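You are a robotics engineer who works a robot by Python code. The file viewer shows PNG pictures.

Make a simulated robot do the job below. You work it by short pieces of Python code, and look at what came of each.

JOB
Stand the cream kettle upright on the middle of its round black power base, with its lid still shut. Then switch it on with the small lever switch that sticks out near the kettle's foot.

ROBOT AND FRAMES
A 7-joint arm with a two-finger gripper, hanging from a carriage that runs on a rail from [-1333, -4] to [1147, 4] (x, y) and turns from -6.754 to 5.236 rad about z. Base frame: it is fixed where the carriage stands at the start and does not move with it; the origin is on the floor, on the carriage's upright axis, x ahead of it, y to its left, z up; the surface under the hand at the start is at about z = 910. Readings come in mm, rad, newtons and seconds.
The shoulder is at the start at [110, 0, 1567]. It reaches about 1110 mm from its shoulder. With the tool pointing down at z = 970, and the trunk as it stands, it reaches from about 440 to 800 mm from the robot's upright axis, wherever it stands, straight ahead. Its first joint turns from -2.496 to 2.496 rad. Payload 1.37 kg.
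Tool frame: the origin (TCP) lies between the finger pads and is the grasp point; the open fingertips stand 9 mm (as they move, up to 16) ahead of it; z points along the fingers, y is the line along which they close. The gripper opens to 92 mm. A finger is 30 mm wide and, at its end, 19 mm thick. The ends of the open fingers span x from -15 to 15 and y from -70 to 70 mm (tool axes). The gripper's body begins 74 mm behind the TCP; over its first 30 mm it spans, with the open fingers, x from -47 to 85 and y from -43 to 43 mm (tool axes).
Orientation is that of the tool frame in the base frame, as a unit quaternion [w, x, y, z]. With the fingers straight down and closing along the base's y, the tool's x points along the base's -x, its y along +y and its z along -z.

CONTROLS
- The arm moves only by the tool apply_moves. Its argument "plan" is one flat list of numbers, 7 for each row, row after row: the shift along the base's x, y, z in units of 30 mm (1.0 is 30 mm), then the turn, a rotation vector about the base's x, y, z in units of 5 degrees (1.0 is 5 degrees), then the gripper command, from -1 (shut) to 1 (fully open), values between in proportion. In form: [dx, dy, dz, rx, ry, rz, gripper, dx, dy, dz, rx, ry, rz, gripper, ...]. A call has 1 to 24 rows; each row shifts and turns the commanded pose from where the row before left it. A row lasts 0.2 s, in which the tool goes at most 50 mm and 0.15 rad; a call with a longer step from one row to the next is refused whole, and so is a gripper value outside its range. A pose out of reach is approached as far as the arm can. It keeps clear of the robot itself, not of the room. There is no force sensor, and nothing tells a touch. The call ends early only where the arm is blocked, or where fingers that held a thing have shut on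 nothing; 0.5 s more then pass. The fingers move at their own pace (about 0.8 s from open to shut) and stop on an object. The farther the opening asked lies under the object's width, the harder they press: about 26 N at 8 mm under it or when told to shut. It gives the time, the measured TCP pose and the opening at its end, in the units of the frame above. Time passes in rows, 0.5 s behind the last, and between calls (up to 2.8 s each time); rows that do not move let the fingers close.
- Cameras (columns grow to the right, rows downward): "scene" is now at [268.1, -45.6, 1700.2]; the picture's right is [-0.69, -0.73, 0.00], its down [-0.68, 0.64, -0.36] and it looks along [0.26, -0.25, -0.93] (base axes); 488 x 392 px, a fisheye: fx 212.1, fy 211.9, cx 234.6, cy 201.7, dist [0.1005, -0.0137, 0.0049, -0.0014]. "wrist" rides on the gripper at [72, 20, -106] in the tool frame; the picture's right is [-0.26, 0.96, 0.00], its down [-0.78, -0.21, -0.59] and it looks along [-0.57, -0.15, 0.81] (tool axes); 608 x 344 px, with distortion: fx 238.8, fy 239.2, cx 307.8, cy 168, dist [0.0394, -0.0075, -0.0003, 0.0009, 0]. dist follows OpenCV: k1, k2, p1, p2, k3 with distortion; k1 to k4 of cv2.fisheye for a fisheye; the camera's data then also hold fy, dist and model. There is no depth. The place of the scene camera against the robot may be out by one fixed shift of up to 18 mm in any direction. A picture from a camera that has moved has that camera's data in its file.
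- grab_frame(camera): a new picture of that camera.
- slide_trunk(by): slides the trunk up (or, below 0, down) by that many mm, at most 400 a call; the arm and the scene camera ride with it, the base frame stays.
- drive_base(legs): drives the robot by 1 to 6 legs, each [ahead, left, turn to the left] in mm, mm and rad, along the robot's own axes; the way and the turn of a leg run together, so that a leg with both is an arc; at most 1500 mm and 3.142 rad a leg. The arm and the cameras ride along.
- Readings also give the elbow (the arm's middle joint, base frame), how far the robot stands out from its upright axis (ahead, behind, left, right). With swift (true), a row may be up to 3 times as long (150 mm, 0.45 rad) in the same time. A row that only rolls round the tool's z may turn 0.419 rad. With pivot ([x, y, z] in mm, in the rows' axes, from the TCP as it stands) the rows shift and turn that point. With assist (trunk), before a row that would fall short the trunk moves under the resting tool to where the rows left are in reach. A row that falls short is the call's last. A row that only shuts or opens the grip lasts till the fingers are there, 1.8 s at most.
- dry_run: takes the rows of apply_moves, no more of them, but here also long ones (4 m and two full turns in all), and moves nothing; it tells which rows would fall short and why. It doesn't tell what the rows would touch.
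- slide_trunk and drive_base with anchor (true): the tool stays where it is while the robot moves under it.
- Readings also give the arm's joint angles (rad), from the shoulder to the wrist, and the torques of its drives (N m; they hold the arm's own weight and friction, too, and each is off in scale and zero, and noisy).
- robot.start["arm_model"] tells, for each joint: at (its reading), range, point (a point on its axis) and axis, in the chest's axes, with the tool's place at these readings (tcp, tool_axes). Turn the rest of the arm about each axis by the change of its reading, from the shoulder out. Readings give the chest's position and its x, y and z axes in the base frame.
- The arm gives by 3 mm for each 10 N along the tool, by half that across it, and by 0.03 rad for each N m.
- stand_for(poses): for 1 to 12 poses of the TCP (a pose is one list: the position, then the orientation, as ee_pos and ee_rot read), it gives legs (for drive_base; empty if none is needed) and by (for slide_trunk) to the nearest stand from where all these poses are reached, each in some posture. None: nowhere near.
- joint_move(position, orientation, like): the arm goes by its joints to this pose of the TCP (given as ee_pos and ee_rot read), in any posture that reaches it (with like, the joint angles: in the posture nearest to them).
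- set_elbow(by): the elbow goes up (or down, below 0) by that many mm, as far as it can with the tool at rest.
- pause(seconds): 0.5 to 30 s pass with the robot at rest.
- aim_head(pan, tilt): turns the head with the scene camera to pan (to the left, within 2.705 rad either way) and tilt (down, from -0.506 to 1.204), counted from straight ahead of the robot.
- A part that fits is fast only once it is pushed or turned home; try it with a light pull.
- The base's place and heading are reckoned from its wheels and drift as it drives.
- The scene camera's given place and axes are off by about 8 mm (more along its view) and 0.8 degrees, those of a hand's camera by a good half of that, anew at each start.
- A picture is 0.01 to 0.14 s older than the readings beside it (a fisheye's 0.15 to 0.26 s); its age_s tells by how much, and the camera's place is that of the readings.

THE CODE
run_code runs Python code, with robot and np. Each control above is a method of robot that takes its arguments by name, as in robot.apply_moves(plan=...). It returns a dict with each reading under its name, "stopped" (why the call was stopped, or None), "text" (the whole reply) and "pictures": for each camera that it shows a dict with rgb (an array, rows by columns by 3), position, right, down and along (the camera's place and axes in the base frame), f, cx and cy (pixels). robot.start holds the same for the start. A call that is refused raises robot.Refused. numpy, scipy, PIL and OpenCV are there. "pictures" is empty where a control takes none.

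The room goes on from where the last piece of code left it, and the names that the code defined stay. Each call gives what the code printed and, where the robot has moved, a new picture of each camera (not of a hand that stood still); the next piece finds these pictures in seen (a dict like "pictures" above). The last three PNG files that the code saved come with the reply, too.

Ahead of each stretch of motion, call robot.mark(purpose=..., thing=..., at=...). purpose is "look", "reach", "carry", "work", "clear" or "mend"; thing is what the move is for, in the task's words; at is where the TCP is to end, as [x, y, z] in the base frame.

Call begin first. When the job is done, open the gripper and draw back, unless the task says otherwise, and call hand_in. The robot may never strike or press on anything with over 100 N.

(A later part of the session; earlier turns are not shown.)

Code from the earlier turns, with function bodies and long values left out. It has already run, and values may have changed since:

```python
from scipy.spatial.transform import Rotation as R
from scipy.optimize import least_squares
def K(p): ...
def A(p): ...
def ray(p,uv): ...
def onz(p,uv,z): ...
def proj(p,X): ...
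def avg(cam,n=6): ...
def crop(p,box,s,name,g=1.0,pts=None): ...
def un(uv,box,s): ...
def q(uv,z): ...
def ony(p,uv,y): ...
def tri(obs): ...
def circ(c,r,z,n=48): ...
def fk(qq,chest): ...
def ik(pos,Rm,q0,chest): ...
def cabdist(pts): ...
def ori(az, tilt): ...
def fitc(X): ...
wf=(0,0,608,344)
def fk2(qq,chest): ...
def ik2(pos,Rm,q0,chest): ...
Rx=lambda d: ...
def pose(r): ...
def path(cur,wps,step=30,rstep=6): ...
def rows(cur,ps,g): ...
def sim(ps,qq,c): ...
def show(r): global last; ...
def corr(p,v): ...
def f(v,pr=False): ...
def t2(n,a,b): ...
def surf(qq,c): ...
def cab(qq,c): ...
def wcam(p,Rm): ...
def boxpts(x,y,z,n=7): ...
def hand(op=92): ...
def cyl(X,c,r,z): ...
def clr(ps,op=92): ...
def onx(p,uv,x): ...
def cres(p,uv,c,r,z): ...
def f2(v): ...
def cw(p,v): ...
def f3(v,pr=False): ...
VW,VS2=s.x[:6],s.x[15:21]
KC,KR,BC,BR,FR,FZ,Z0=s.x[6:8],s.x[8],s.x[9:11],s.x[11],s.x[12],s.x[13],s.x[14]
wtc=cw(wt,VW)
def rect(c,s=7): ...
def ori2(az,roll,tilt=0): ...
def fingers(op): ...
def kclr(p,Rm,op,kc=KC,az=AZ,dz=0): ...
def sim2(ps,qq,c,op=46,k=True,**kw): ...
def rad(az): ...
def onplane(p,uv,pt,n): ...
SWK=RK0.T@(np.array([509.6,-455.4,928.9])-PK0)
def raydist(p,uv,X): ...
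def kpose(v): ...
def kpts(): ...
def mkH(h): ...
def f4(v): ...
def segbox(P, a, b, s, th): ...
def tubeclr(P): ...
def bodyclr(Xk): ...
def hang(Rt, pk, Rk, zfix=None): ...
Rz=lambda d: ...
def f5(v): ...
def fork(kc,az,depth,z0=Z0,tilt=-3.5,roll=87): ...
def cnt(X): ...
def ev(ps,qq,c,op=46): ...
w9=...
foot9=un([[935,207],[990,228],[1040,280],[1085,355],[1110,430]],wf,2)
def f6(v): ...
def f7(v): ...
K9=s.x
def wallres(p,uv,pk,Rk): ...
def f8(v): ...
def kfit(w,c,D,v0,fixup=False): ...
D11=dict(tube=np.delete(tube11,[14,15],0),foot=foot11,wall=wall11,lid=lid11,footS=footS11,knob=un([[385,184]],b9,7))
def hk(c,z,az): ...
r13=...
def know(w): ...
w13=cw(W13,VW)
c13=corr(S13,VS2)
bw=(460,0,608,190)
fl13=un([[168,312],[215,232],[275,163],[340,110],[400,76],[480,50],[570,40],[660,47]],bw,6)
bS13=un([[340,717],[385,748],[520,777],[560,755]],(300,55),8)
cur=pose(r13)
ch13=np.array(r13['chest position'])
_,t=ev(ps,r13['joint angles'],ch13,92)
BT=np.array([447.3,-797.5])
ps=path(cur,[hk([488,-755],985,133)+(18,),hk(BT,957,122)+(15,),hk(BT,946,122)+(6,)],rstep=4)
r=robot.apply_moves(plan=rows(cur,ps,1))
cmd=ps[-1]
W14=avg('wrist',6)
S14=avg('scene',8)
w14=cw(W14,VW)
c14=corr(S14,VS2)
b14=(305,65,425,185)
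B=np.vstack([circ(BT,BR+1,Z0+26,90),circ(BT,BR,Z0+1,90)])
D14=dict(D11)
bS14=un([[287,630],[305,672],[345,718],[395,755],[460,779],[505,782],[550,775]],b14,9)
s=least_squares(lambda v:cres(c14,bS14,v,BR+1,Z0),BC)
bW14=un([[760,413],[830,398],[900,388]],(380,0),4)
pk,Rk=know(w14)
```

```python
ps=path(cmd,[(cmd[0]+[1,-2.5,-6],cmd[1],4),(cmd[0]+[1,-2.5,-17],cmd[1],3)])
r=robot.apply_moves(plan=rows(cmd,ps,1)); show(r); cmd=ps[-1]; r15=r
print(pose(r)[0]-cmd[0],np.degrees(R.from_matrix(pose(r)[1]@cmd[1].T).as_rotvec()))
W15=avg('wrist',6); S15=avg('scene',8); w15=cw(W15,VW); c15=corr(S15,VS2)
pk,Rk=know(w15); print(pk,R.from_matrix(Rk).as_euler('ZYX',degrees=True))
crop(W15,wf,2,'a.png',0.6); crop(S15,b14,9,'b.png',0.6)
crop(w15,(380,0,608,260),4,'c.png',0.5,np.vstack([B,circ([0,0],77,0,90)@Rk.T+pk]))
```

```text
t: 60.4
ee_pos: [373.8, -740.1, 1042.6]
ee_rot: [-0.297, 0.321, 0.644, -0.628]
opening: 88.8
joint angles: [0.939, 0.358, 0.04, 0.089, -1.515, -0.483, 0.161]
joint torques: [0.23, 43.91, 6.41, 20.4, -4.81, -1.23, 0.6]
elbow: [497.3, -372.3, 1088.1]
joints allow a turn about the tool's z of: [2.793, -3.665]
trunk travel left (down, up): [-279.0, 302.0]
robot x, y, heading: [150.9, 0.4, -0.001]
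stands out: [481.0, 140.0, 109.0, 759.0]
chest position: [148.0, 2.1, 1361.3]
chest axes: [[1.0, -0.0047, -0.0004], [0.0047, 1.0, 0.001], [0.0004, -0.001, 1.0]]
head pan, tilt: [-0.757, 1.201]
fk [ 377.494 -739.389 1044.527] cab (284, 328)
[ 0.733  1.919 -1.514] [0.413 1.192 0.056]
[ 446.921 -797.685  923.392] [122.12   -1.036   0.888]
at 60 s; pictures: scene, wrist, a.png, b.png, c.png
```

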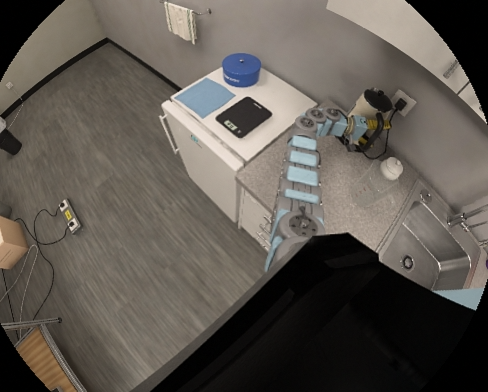

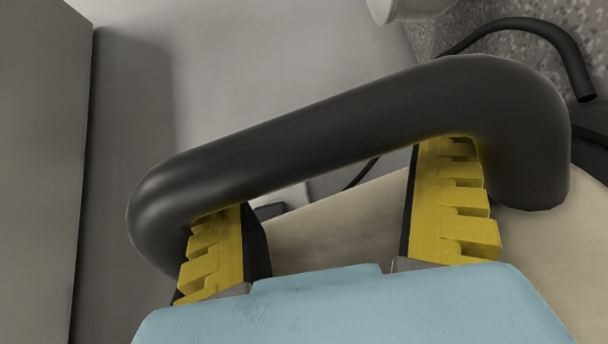

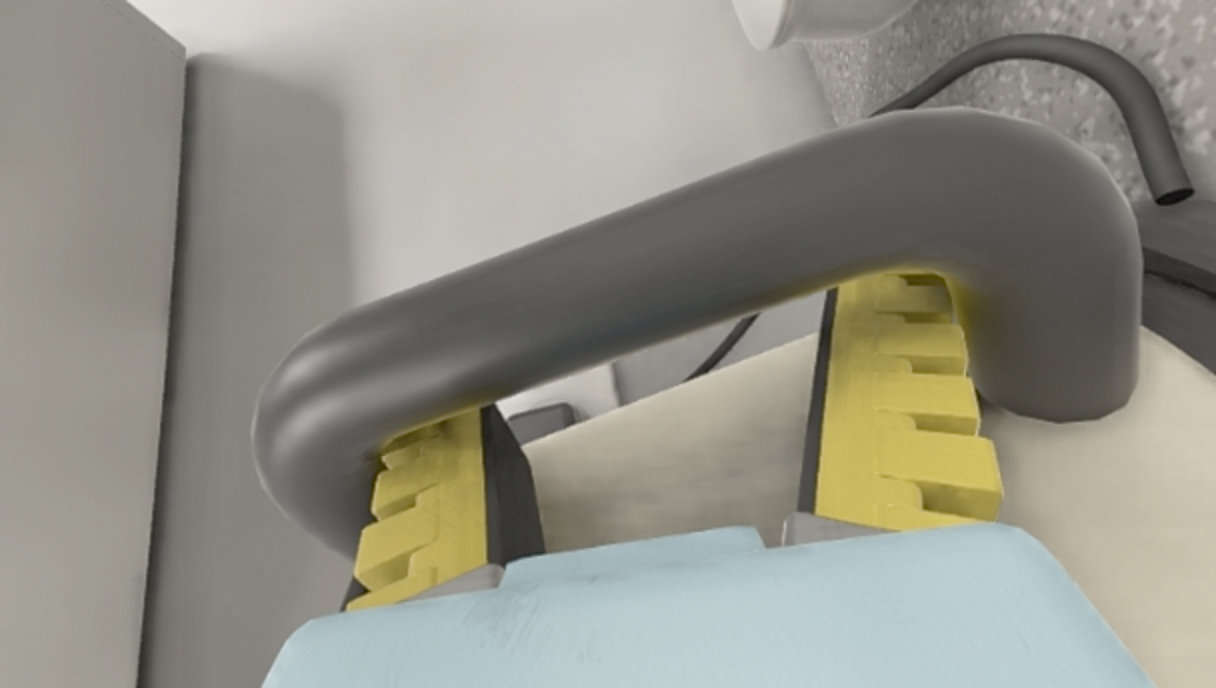

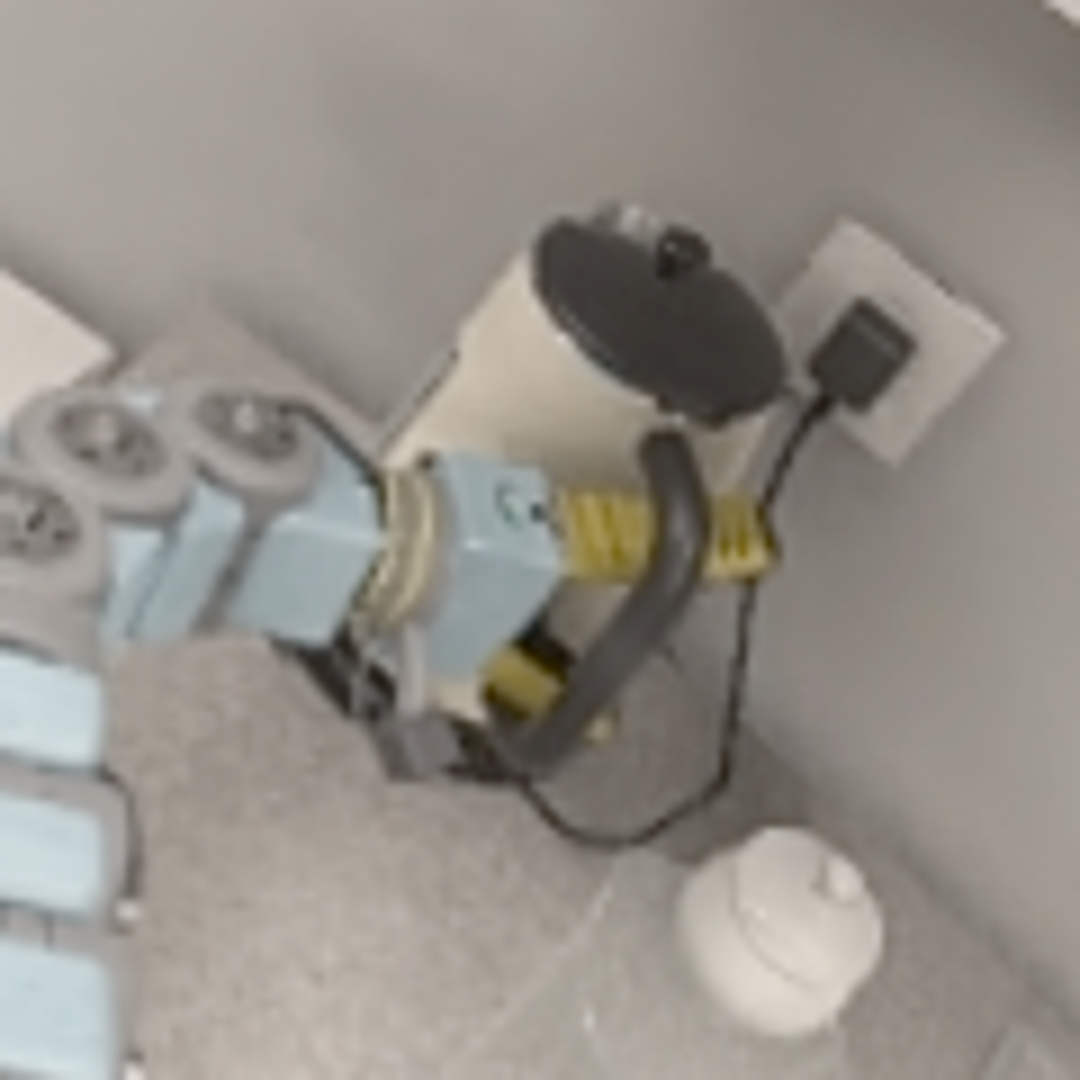

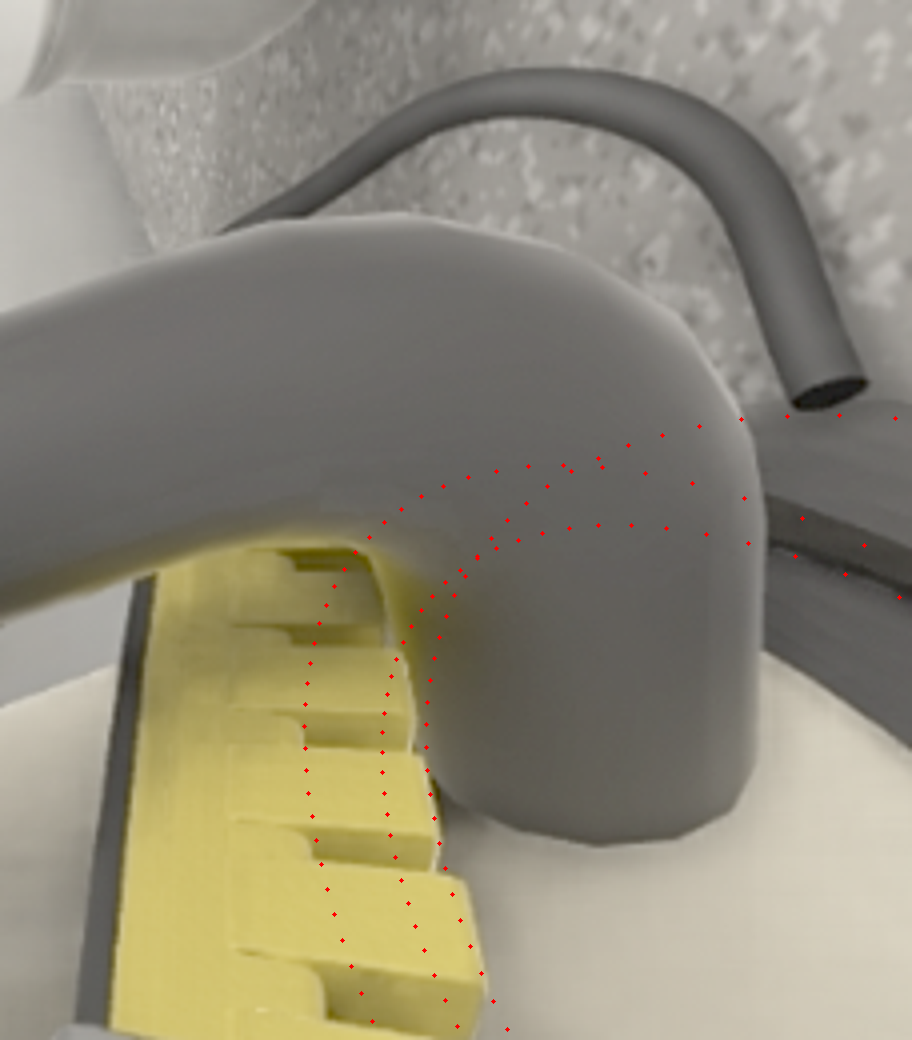

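```python
ps=path(cmd,[(cmd[0]+[0,0,-5],cmd[1],2)])
r=robot.apply_moves(plan=rows(cmd,ps,1)); show(r); cmd=ps[-1]; r16=r
print(pose(r)[0]-cmd[0],np.degrees(R.from_matrix(pose(r)[1]@cmd[1].T).as_rotvec()))
W16=avg('wrist',6); w16=cw(W16,VW)
pk,Rk=know(w16); print(pk,R.from_matrix(Rk).as_euler('ZYX',degrees=True))
crop(w16,(380,0,608,260),4,'c.png',0.5,np.vstack([B,circ([0,0],77,0,90)@Rk.T+pk]))
```

```text
t: 61.3
ee_pos: [372.4, -740.6, 1037.3]
ee_rot: [-0.29, 0.328, 0.641, -0.631]
opening: 88.8
joint angles: [0.942, 0.358, 0.038, 0.084, -1.513, -0.482, 0.195]
joint torques: [-0.4, 33.14, 3.63, 11.61, -3.58, -0.06, -0.03]
elbow: [498.6, -372.1, 1083.1]
joints allow a turn about the tool's z of: [2.793, -3.665]
trunk travel left (down, up): [-279.0, 302.0]
robot x, y, heading: [150.9, 0.4, -0.001]
stands out: [482.0, 140.0, 109.0, 760.0]
chest position: [148.0, 1.7, 1361.4]
chest axes: [[1.0, -0.0047, -0.0003], [0.0047, 1.0, 0.0006], [0.0003, -0.0006, 1.0]]
head pan, tilt: [-0.757, 1.201]
fk [ 377.103 -739.045 1036.348] cab (289, 329)
[-0.667  1.419 -1.814] [-0.52   0.385  0.028]
[ 448.871 -800.309  920.806] [122.188  -0.007   0.505]
at 61 s; pictures: scene, wrist, c.png
```

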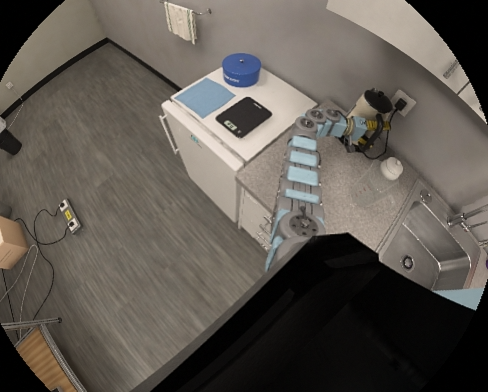

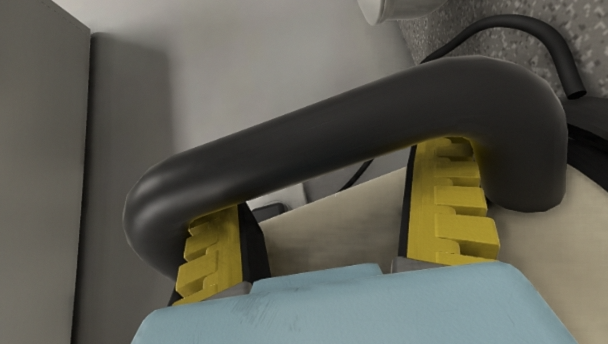

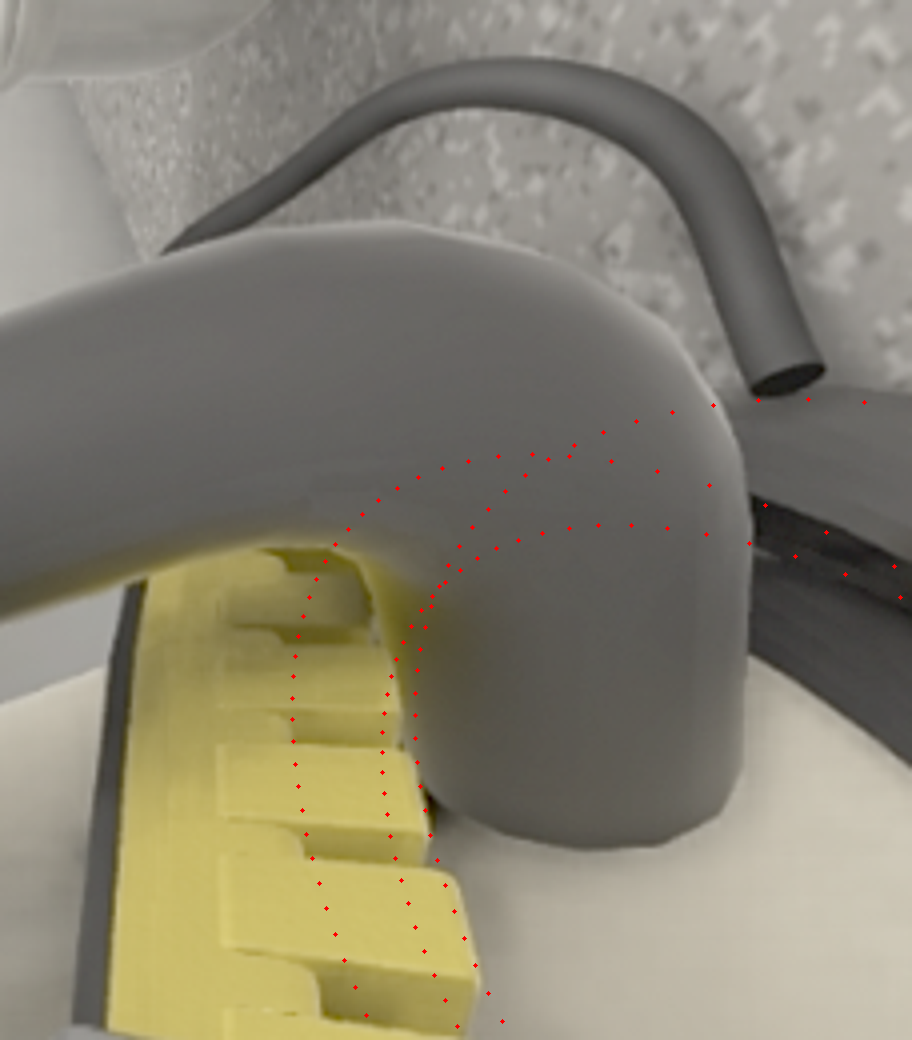

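```python
KF=np.array([448,-798.5]); AF=122.2; ZF=922.5
print('hand in kettle',Rz(AF).T@(cmd[0]-np.r_[KF,ZF]),(Rz(AF).T@cmd[1]))
SW=Rz(AF)@SWK+np.r_[KF,ZF]; AS=np.degrees(np.arctan2(*(SW[:2]-KF)[::-1])); print(SW,AS)
Ra=ori2(AF+5,87,-2); a0=cmd[0]+2.5*rad(AF)+[0,0,1]
RS=ori2(AS+90,32)
preS=(np.r_[KF,SW[2]+18+28]+110*rad(AS),RS)
pa=[(cmd[0]+[0,0,0.3],cmd[1]),(cmd[0]+[0,0,0.6]+0.5*rad(AF),cmd[1]),(a0-1*Ra[:,2],ori2(AF+5.5,87,2)),(a0-4*Ra[:,2],Ra)]
pb=path(pa[-1],[(a0-90*Ra[:,2]+8*rad(AF),Ra)],15)
pc=path(pb[-1],[(np.r_[KF,1018]+122*rad(AS+17),ori2(AS+78,62)),preS],20,6)
ps=pa+pb+pc; g=[0.3,-0.3,-0.5,-0.5]+[-0.5]*len(pb)+[-1]*len(pc); print(len(ps))
sim2(ps,r16['joint angles'],ch13,46+46*np.array(g),True,kc=KF,az=AF,dz=ZF-Z0)
print(robot.dry_run(plan=rows(cmd,ps,g))['text'])
```

```text
hand in kettle [ 87.723  33.31  116.614] [[ 0.994 -0.034 -0.104]
 [ 0.102 -0.051  0.993]
 [-0.039 -0.998 -0.047]]
[ 499.248 -697.557  942.904] 63.08321140136729
21
[ 373. -742. 1039.] 0.0 [ 0.95  0.36  0.04  0.08 -1.51 -0.48  0.2 ] cab (283, 322) kettle (np.float64(-1.6), np.float64(0.1)) jug 42 zmin 987.0
[ 373. -742. 1040.] 0.0 [ 0.95  0.36  0.04  0.08 -1.51 -0.48  0.19] cab (283, 323) kettle (np.float64(2.3), np.float64(1.7)) jug 42 zmin 995.0
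[ 373. -739. 1040.] 0.0 [ 0.95  0.36  0.04  0.09 -1.5  -0.49  0.17] cab (283, 325) kettle (np.float64(2.4), np.float64(4.0)) jug 42 zmin 996.0
[ 375. -737. 1040.] 0.0 [ 0.94  0.37  0.04  0.07 -1.5  -0.49  0.13] cab (280, 321) kettle (np.float64(3.9), np.float64(6.6)) jug 46 zmin 996.0
[ 386. -728. 1041.] 0.0 [ 0.92  0.36  0.04  0.09 -1.49 -0.5   0.1 ] cab (284, 331) kettle (np.float64(5.5), np.float64(8.1)) jug 56 zmin 997.0
[ 396. -718. 1042.] 0.0 [ 0.89  0.35  0.04  0.1  -1.49 -0.51  0.07] cab (286, 340) kettle (np.float64(5.0), np.float64(9.7)) jug 68 zmin 998.0
[ 407. -708. 1043.] 0.0 [ 0.87  0.35  0.04  0.11 -1.48 -0.52  0.05] cab (287, 349) kettle (np.float64(3.9), np.float64(11.5)) jug 80 zmin 999.0
[ 418. -698. 1043.] 0.0 [ 0.85  0.34  0.04  0.12 -1.48 -0.52  0.03] cab (288, 357) kettle (np.float64(5.2), np.float64(15.5)) jug 93 zmin 999.0
[ 428. -689. 1044.] 0.0 [ 0.83  0.34  0.03  0.13 -1.48 -0.53  0.02] cab (288, 365) kettle (np.float64(15.1), np.float64(21.6)) jug 101 zmin 1000.0
[ 439. -679. 1045.] 0.0 [ 0.81  0.33  0.03  0.13 -1.48 -0.54  0.01] cab (288, 370) kettle (np.float64(28.0), np.float64(29.4)) jug 103 zmin 1001.0
[ 445. -679. 1039.] 0.0 [ 0.83  0.31  0.02  0.18 -1.41 -0.53 -0.11] cab (271, 360) kettle (np.float64(33.3), np.float64(28.6)) jug 109 zmin 1002.0
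[ 451. -679. 1034.] 0.0 [ 0.85  0.3   0.01  0.21 -1.33 -0.53 -0.22] cab (255, 350) kettle (np.float64(38.1), np.float64(27.3)) jug 114 zmin 1002.0
[ 457. -679. 1029.] 0.0 [ 0.88  0.29 -0.01  0.24 -1.26 -0.53 -0.31] cab (240, 340) kettle (np.float64(43.3), np.float64(26.5)) jug 112 zmin 1002.0
[ 463. -678. 1023.] 0.0 [ 0.91  0.28 -0.03  0.27 -1.18 -0.53 -0.4 ] cab (226, 331) kettle (np.float64(48.9), np.float64(26.3)) jug 110 zmin 1000.0
[ 469. -678. 1018.] 0.0 [ 0.94  0.28 -0.05  0.29 -1.11 -0.53 -0.48] cab (215, 319) kettle (np.float64(54.7), np.float64(26.7)) jug 108 zmin 999.0
[ 474. -682. 1013.] 0.0 [ 0.98  0.28 -0.06  0.3  -1.03 -0.54 -0.55] cab (199, 303) kettle (np.float64(59.5), np.float64(23.6)) jug 106 zmin 993.0
[ 479. -686. 1008.] 0.0 [ 1.02  0.29 -0.08  0.3  -0.96 -0.55 -0.61] cab (184, 284) kettle (np.float64(64.2), np.float64(21.0)) jug 103 zmin 988.0
[ 483. -689. 1003.] 0.0 [ 1.07  0.3  -0.09  0.3  -0.88 -0.56 -0.66] cab (169, 265) kettle (np.float64(63.0), np.float64(19.2)) jug 100 zmin 983.0
[ 488. -693.  999.] 0.0 [ 1.11  0.31 -0.1   0.29 -0.79 -0.57 -0.7 ] cab (155, 247) kettle (np.float64(62.3), np.float64(18.0)) jug 97 zmin 978.0
[ 493. -697.  994.] 0.0 [ 1.15  0.33 -0.11  0.28 -0.7  -0.57 -0.74] cab (144, 229) kettle (np.float64(62.3), np.float64(17.3)) jug 95 zmin 973.0
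[ 498. -700.  989.] 0.0 [ 1.2   0.34 -0.12  0.27 -0.61 -0.58 -0.76] cab (135, 208) kettle (np.float64(63.5), np.float64(16.3)) jug 94 zmin 969.0
every row is in reach
at 61 s; pictures: scene, wrist
```

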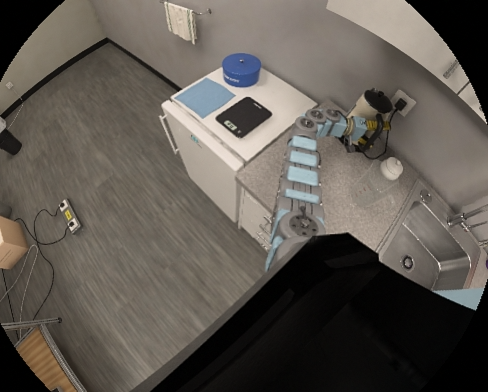

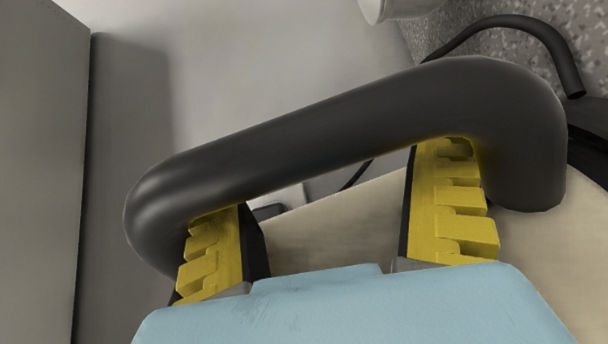

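```python
pb=path(pa[-1],[(a0-90*Ra[:,2]+1*rad(AF),Ra)],15)
pc=path(pb[-1],[(np.r_[KF,1018]+121*rad(AS+16),ori2(AS+78,62)),preS],20,6)
robot.mark(purpose='clear',thing='cream kettle',at=pb[-1][0].round().tolist())
r=robot.apply_moves(plan=rows(cmd,pa+pb,[0.3,-0.3,-0.5,-0.5]+[-0.5]*len(pb))); show(r); cmd=pb[-1]; r17=r
W17=avg('wrist',4); crop(W17,wf,2,'c.png',0.55)
if r['stopped'] is None:
    robot.mark(purpose='reach',thing='lever switch',at=preS[0].round().tolist())
    r=robot.apply_moves(plan=rows(cmd,pc,-1)); show(r); cmd=pc[-1]; r18=r
    print(pose(r)[0]-cmd[0],np.degrees(R.from_matrix(pose(r)[1]@cmd[1].T).as_rotvec()))
    W18=avg('wrist',6); S18=avg('scene',8)
    crop(W18,wf,2,'a.png',0.55); crop(S18,(295,65,425,195),8,'b.png',0.6)
```

```text
t: 64.8
ee_pos: [441.4, -684.4, 1043.6]
ee_rot: [-0.317, 0.312, 0.656, -0.61]
opening: 23.7
joint angles: [0.845, 0.34, 0.007, 0.122, -1.506, -0.543, 0.03]
joint torques: [-0.29, 20.95, 3.17, 3.2, -2.37, -0.05, -0.05]
elbow: [542.8, -328.2, 1077.1]
joints allow a turn about the tool's z of: [2.967, -3.665]
trunk travel left (down, up): [-279.0, 302.0]
robot x, y, heading: [150.9, 0.4, -0.001]
stands out: [548.0, 140.0, 109.0, 707.0]
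chest position: [148.5, -0.5, 1362.0]
chest axes: [[1.0, -0.0047, 0.0], [0.0047, 1.0, 0.0], [0.0, 0.0, 1.0]]
head pan, tilt: [-0.757, 1.201]
fk [ 445.028 -684.429 1045.498] cab (287, 367)
t: 67.5
ee_pos: [498.6, -700.5, 990.1]
ee_rot: [-0.064, 0.225, 0.934, -0.269]
opening: 0.0
joint angles: [1.436, 0.344, -0.307, 0.236, -0.798, -0.564, -0.717]
joint torques: [-0.49, 18.39, -2.76, 2.53, -0.74, 0.6, -0.05]
elbow: [473.7, -379.2, 1151.2]
joints allow a turn about the tool's z of: [3.665, -2.793]
trunk travel left (down, up): [-279.0, 302.0]
robot x, y, heading: [150.9, 0.4, -0.001]
stands out: [468.0, 140.0, 100.0, 724.0]
chest position: [148.5, -0.5, 1361.9]
chest axes: [[1.0, -0.0047, 0.0], [0.0047, 1.0, -0.0001], [0.0, 0.0001, 1.0]]
head pan, tilt: [-0.757, 1.201]
fk [ 501.507 -699.485  989.065] cab (132, 205)
[ 0.803 -0.083  1.196] [-0.14  -0.025 -0.147]
at 67 s; pictures: scene, wrist, c.png, a.png, b.png
```

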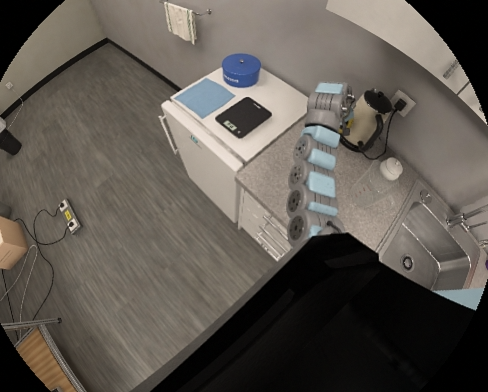

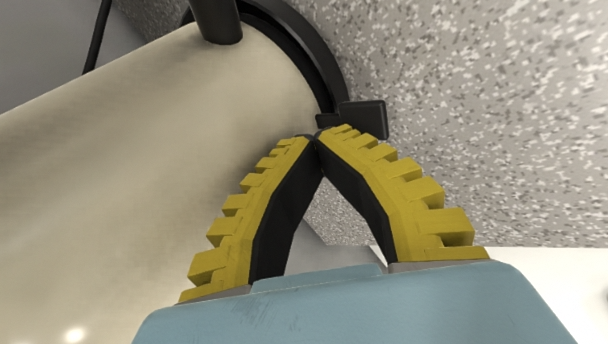

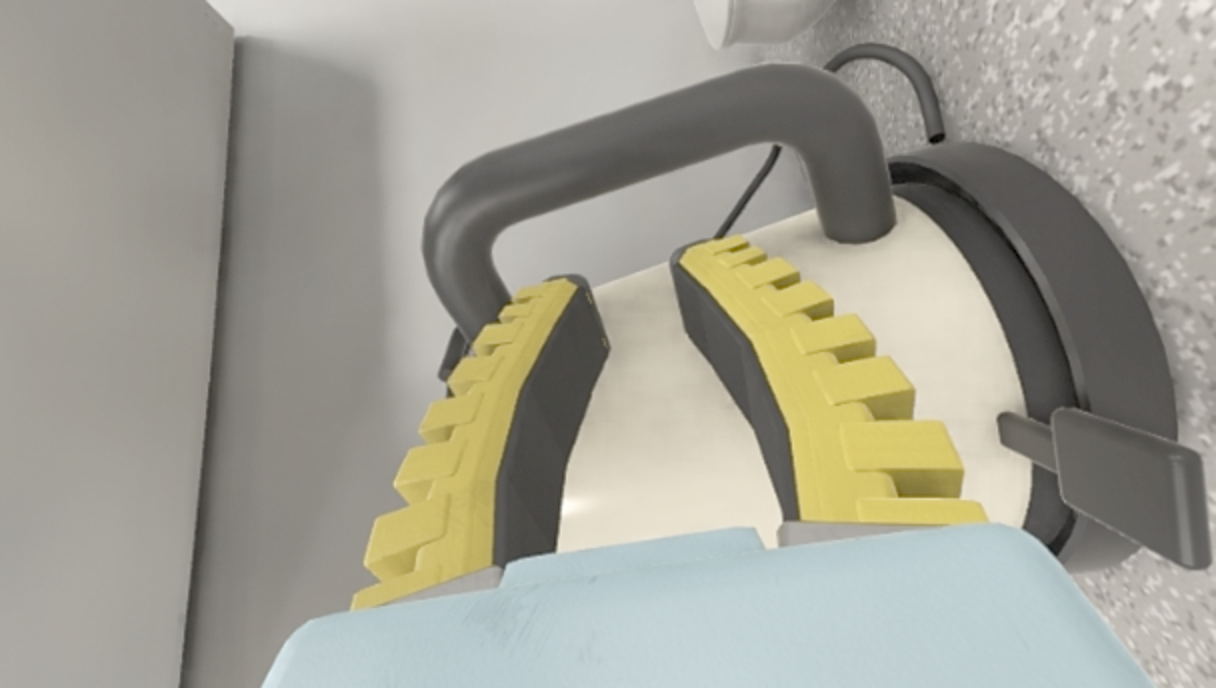

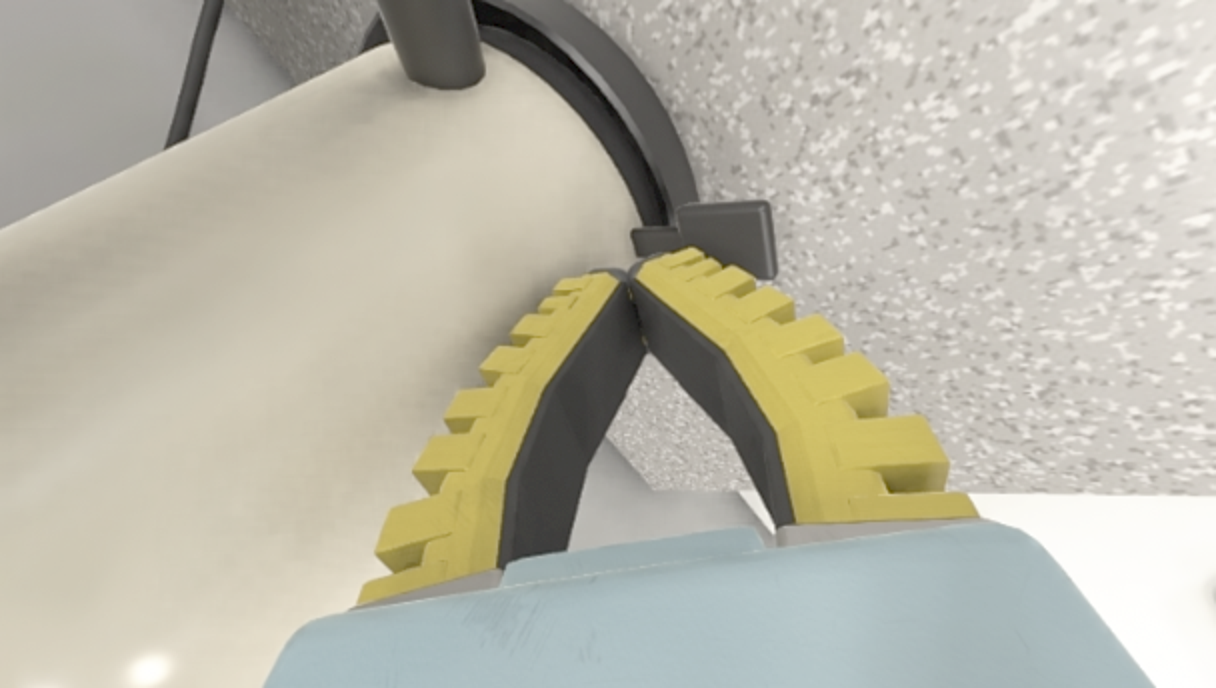

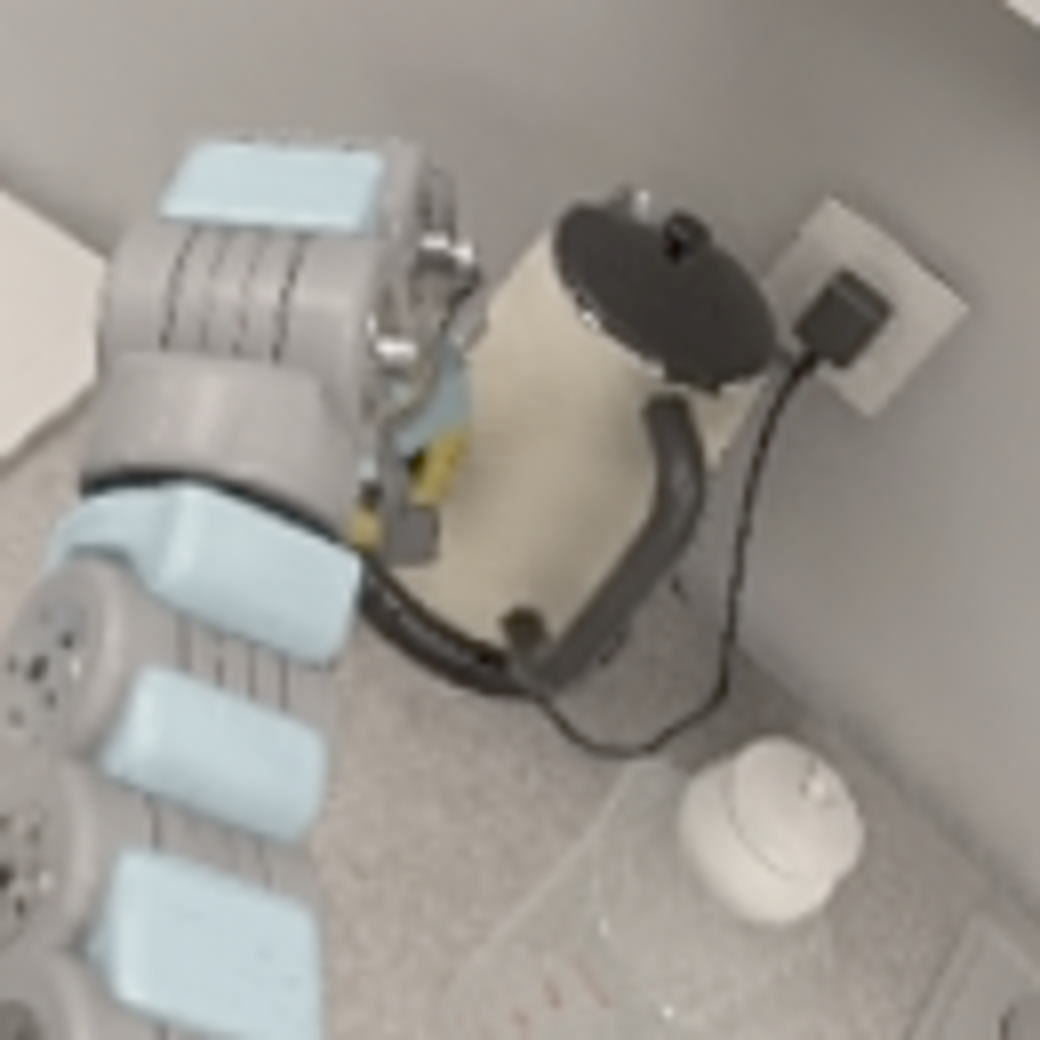

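```python
w17=cw(W17,VW); w18=cw(W18,VW)
b18=(280,80,410,190); crop(W18,b18,8,'a.png',0.55); b17=(430,55,608,305); crop(W17,b17,5,'b.png',0.5)
def cylc(X): 
    d=X[:2]-KF; return np.round([d@rad(AS),d@rad(AS+90),X[2]],1)
for n,a,b in [('in-near',[1054,413],[679,208]),('out-near',[1183,453],[760,207]),('out-far',[1189,563],[766,277]),('stem',[998,417],[633,231])]:
    X,e=tri([(w17,un(a,wf,2)),(w18,un(b,wf,2))]); print(n,cylc(X),e)
bf17=un([[975,143],[1020,160],[1070,200],[1115,255],[1150,325],[1172,400]],wf,2); sm17=un([[900,197],[935,220],[975,272],[1005,335],[1024,400],[1030,480],[1024,525]],wf,2)
bf18=un([[570,4],[610,38],[650,82],[680,135],[698,195]],wf,2); sm18=un([[485,43],[525,68],[570,107],[610,160],[638,215]],wf,2)
for w,bf,sm in ((w17,bf17,sm17),(w18,bf18,sm18)):
    print('base',least_squares(lambda v:cres(w,bf,v,BR,Z0),BC).x,[ (z,least_squares(lambda v:cres(w,sm,v,77,z),BC).x.round(1)) for z in (934,936,938)])
sm9=un([[912,218],[950,245],[990,295],[1025,365],[1050,440]],wf,2)
print('seam on counter',[(z,cres(w9,sm9,least_squares(lambda v:cres(w9,foot9,v,76.8,Z0),K9[:2]).x,77,Z0+z).round(1)) for z in (10,12,14)])
print('tip',onx(wtc,un([[640,262],[655,254],[672,252],[692,248],[706,257],[722,266],[755,283]],wf,2),15))
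```

```text
Traceback (most recent call last):
  File "code57", line 7, in <module>
    X,e=tri([(w17,un(a,wf,2)),(w18,un(b,wf,2))]); print(n,cylc(X),e)
                                                          ~~~~^^^
  File "code57", line 5, in cylc
    d=X[:2]-KF; return np.round([d@rad(AS),d@rad(AS+90),X[2]],1)
                                 ~^~~~~~~~
ValueError: matmul: Input operand 1 has a mismatch in its core dimension 0, with gufunc signature (n?,k),(k,m?)->(n?,m?) (size 3 is different from 2)
at 67 s; pictures: a.png, b.png
```

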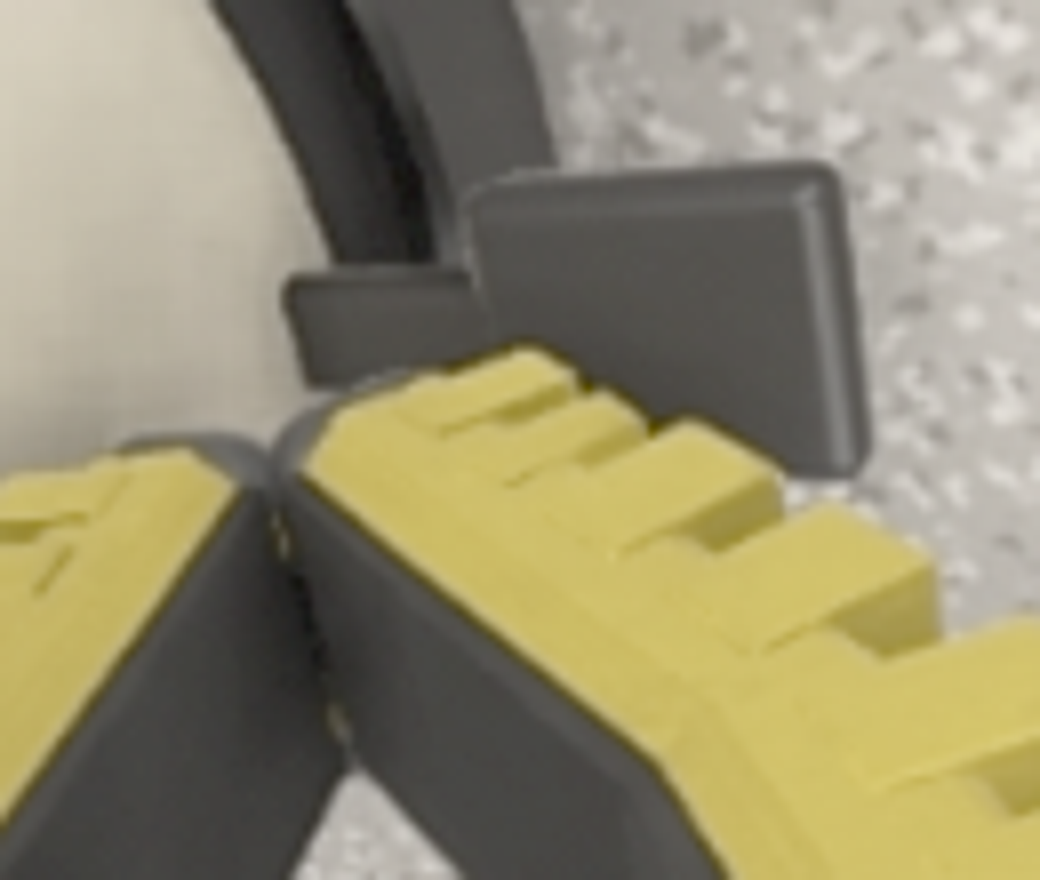

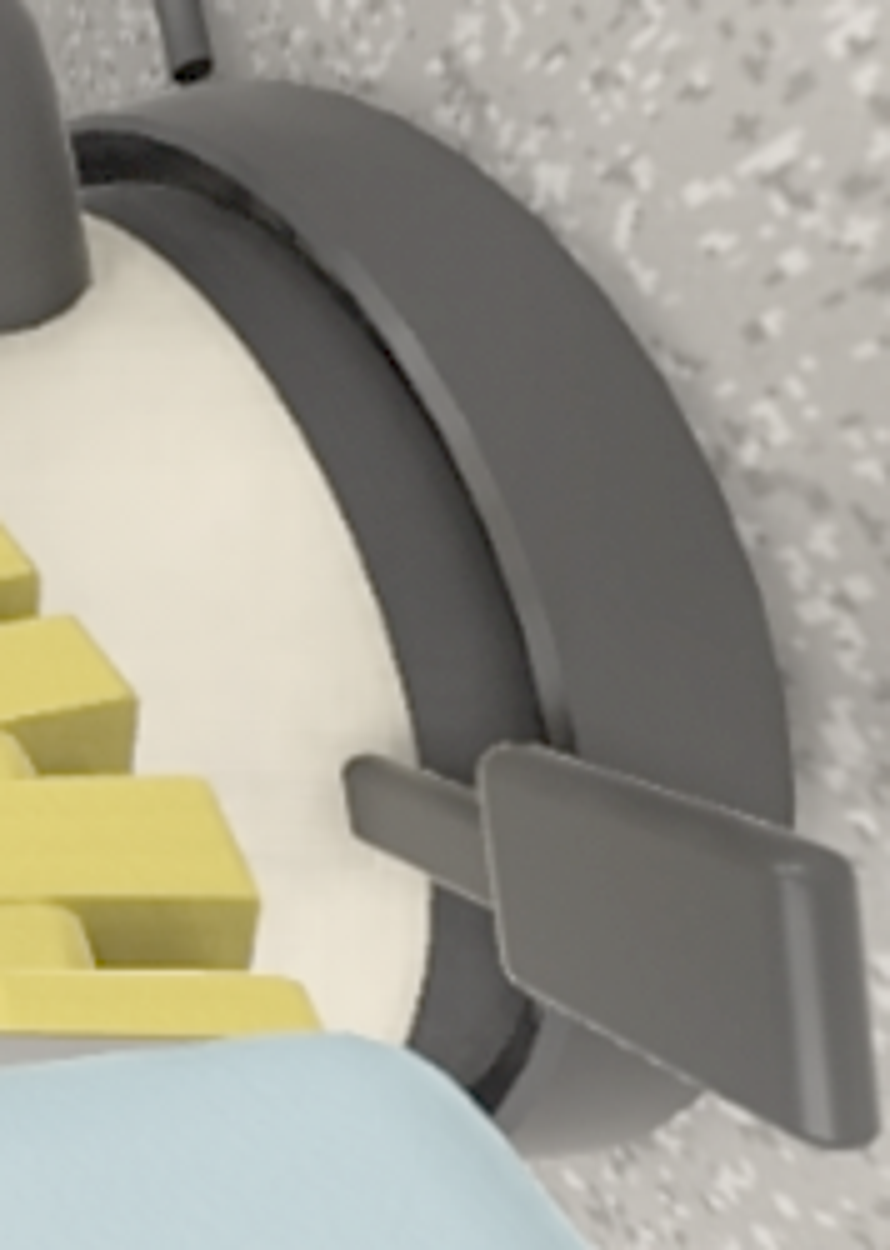

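```python
def cylc(X): 
    d=X[:2]-KF; return np.round([d@rad(AS)[:2],d@rad(AS+90)[:2],X[2]],1)
for n,a,b in [('in-near',[487,768],[474,216]),('out-near',[785,872],[798,195]),('out-far',[806,1135],[830,470]),('stem',[346,770],[287,288])]:
    X,e=tri([(w17,un(a,b17,5)),(w18,un(b,b18,8))]); print(n,cylc(X),e)
bf17=un([[975,143],[1020,160],[1070,200],[1115,255],[1150,325],[1172,400]],wf,2); sm17=un([[100,217],[190,280],[290,410],[370,570],[415,720],[430,920],[412,1035]],b17,5)
bf18=un([[570,4],[610,38],[650,82],[680,135],[698,195]],wf,2); sm18=un([[485,43],[525,68],[570,107],[610,160],[638,215]],wf,2)
for w,bf,sm in ((w17,bf17,sm17),(w18,bf18,sm18)):
    print('base',least_squares(lambda v:cres(w,bf,v,BR,Z0),BC).x,[ (z,least_squares(lambda v:cres(w,sm,v,77,z),BC).x.round(1)) for z in (934,936,938)])
sm9=un([[912,218],[950,245],[990,295],[1025,365],[1050,440]],wf,2)
print('seam on counter',[(z,cres(w9,sm9,least_squares(lambda v:cres(w9,foot9,v,76.8,Z0),K9[:2]).x,77,Z0+z).round(1)) for z in (10,12,14)])
tip=onx(wtc,un([[300,420],[380,373],[440,372],[530,347],[575,378],[610,393],[690,422],[780,475]],b18,8),15); print('tip',tip)
p18,R18=pose(r18); print([cylc(x) for x in tip*[0,1,1]@R18.T+p18])
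```

```text
in-near [101.   12.  947.8] [array([-0. ,  0.9]), array([-0.2, -0.7])]
out-near [126.3  12.  945.9] [array([-0.,  1.]), array([-0.2, -0.7])]
out-far [126.7 -11.  946.2] [array([-0.1,  0.9]), array([-0.2, -0.6])]
stem [ 82.1   5.5 948.7] [array([-0. , -0.1]), array([0., 0.])]
base [ 445.691 -798.911] [(934, array([ 448.7, -803.1])), (936, array([ 449.2, -800.2])), (938, array([ 449.7, -797.3]))]
base [ 448.322 -797.705] [(934, array([ 448.9, -800.6])), (936, array([ 449.2, -799. ])), (938, array([ 449.6, -797.5]))]
seam on counter [(10, array([-1.8, -4.4, -6.3, -7.5, -6.4])), (12, array([-0.8, -2.4, -3.6, -4.5, -3.6])), (14, array([ 0.4, -0.3, -0.9, -1.6, -0.8]))]
tip [[ 15.      2.398   6.089]
 [ 15.      8.012   9.97 ]
 [ 15.     11.922   8.041]
 [ 15.     17.934   8.467]
 [ 15.     20.084   2.855]
 [ 15.     21.818  -0.098]
 [ 15.     25.615  -5.782]
 [ 15.     29.025 -13.689]]
[array([109.1,  -0.8, 983.7]), array([111.8,  -0.8, 977.4]), array([116.1,  -0.8, 977. ]), array([121. ,  -0.8, 973.4]), array([125.8,  -0.8, 977. ]), array([128.8,  -0.8, 978.6]), array([135.1,  -0.8, 981.4]), array([142.2,  -0.8, 986.3])]
at 67 s; pictures: none, as the robot has not moved
```

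```python
pc0=cmd[0]-3.5*rad(AS)+0.8*rad(AS+90)
ps=path(cmd,[(pc0+[0,0,-20],RS,8),(pc0+[0,0,-32],RS,3)])
robot.mark(purpose='work',thing='lever switch',at=(pc0+[0,0,-38]).round().tolist())
r=robot.apply_moves(plan=rows(cmd,ps,-1)); show(r); cmd=ps[-1]; r19=r
print(pose(r)[0]-cmd[0],np.degrees(R.from_matrix(pose(r)[1]@cmd[1].T).as_rotvec()))
W19=avg('wrist',6); w19=cw(W19,VW)
def uncyl(a): return np.array([np.r_[KF,z]+r_*rad(AS)+t*rad(AS+90) for r_,t,z in a])
PAD0=np.array([onz(w18,un([b],b18,8),z)[0] for b,z in (([474,216],947.8),([798,195],945.9),([830,470],946.2),([287,288],948.7))])
SEAM=onz(w18,sm18,937)
crop(w19,b18,8,'a.png',0.55,np.vstack([PAD0,SEAM]))
```

```text
t: 69.3
ee_pos: [496.6, -701.9, 958.7]
ee_rot: [-0.062, 0.227, 0.935, -0.266]
opening: 0.0
joint angles: [1.431, 0.337, -0.288, 0.225, -0.775, -0.543, -0.688]
joint torques: [-0.57, 7.13, -1.34, -6.74, -0.02, -0.93, -0.01]
elbow: [468.6, -377.7, 1136.1]
joints allow a turn about the tool's z of: [3.665, -2.793]
trunk travel left (down, up): [-279.0, 302.0]
robot x, y, heading: [150.9, 0.4, -0.001]
stands out: [466.0, 140.0, 100.0, 726.0]
chest position: [148.7, -0.7, 1362.1]
chest axes: [[1.0, -0.0047, 0.0002], [0.0047, 1.0, -0.0003], [-0.0002, 0.0003, 1.0]]
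head pan, tilt: [-0.757, 1.201]
fk [ 497.122 -702.998  961.413] cab (158, 219)
[1.101 1.276 1.796] [ 0.146 -0.385 -0.297]
at 69 s; pictures: scene, wrist, a.png
```

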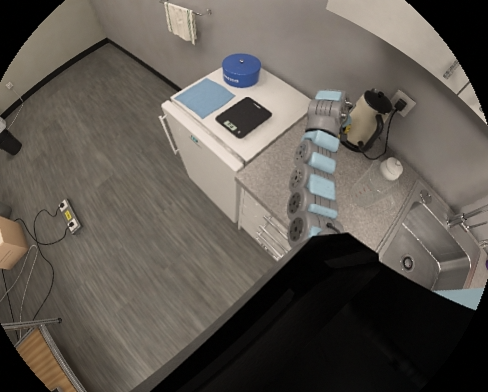

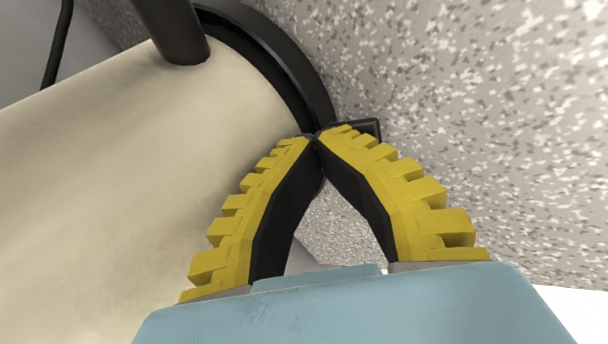

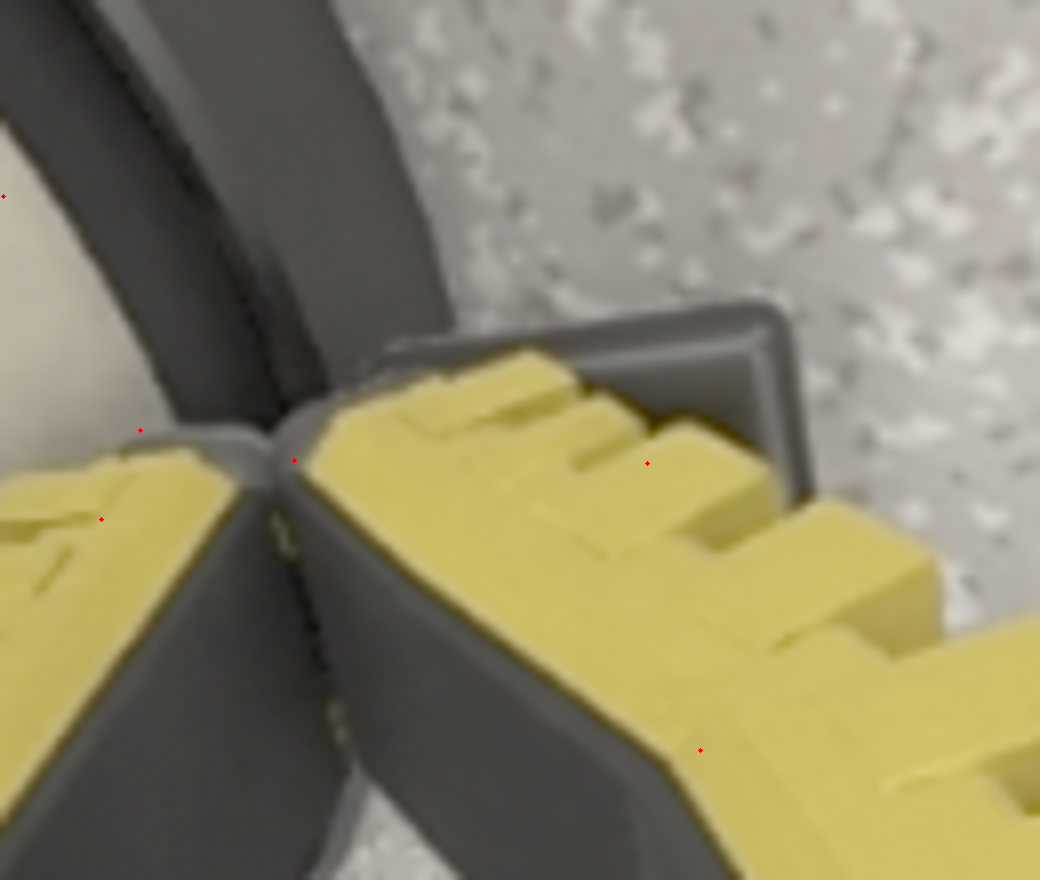

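```python
for w,b in ((w18,[798,195]),(w19,[752,352])):
    print(cylc(onplane(w,un([b],b18,8),np.r_[KF,0]+11.6*rad(AS+90),rad(AS+90))[0]))
sm19=np.vstack([un([[0,120],[100,270],[175,410]],b18,8)])
print(cres(w19,sm19,[449.4,-798.3],77,937),cres(w18,sm18,[449.4,-798.3],77,937))
bf19=un([[335,15],[400,160],[452,320]],b18,8); print(cres(w19,bf19,[448.3,-797.7],BR,Z0),cres(w18,bf18,[448.3,-797.7],BR,Z0))
def jac(r):
    qq=np.array(r['joint angles']); return np.array([(fk2(qq+1e-4*np.eye(7)[i],np.zeros(3))[0][-1]-fk2(qq,np.zeros(3))[0][-1])/0.1 for i in range(7)])
def force(r,r0): return np.linalg.lstsq(jac(r),np.array(r['joint torques'])-r0['joint torques'],rcond=None)[0]
print('force',force(r19,r18),jac(r19)[:,2])
crop(W19,wf,2,'a.png',0.55)
S19=avg('scene',8); crop(S19,(295,65,425,195),8,'b.png',0.6)
```

```text
[126.4  11.6 945.9]
[128.1  11.6 932. ]
[4.271 4.567 5.051] [ 0.61  -0.346 -0.231 -0.25   0.55 ]
[3.209 3.075 3.291] [ 0.336 -0.551  0.072  0.156 -0.017]
force [ 0.321 -1.775 -6.55 ] [ 0.     2.098 -0.136  1.451 -0.125  0.377  0.   ]
at 69 s; pictures: a.png, b.png
```

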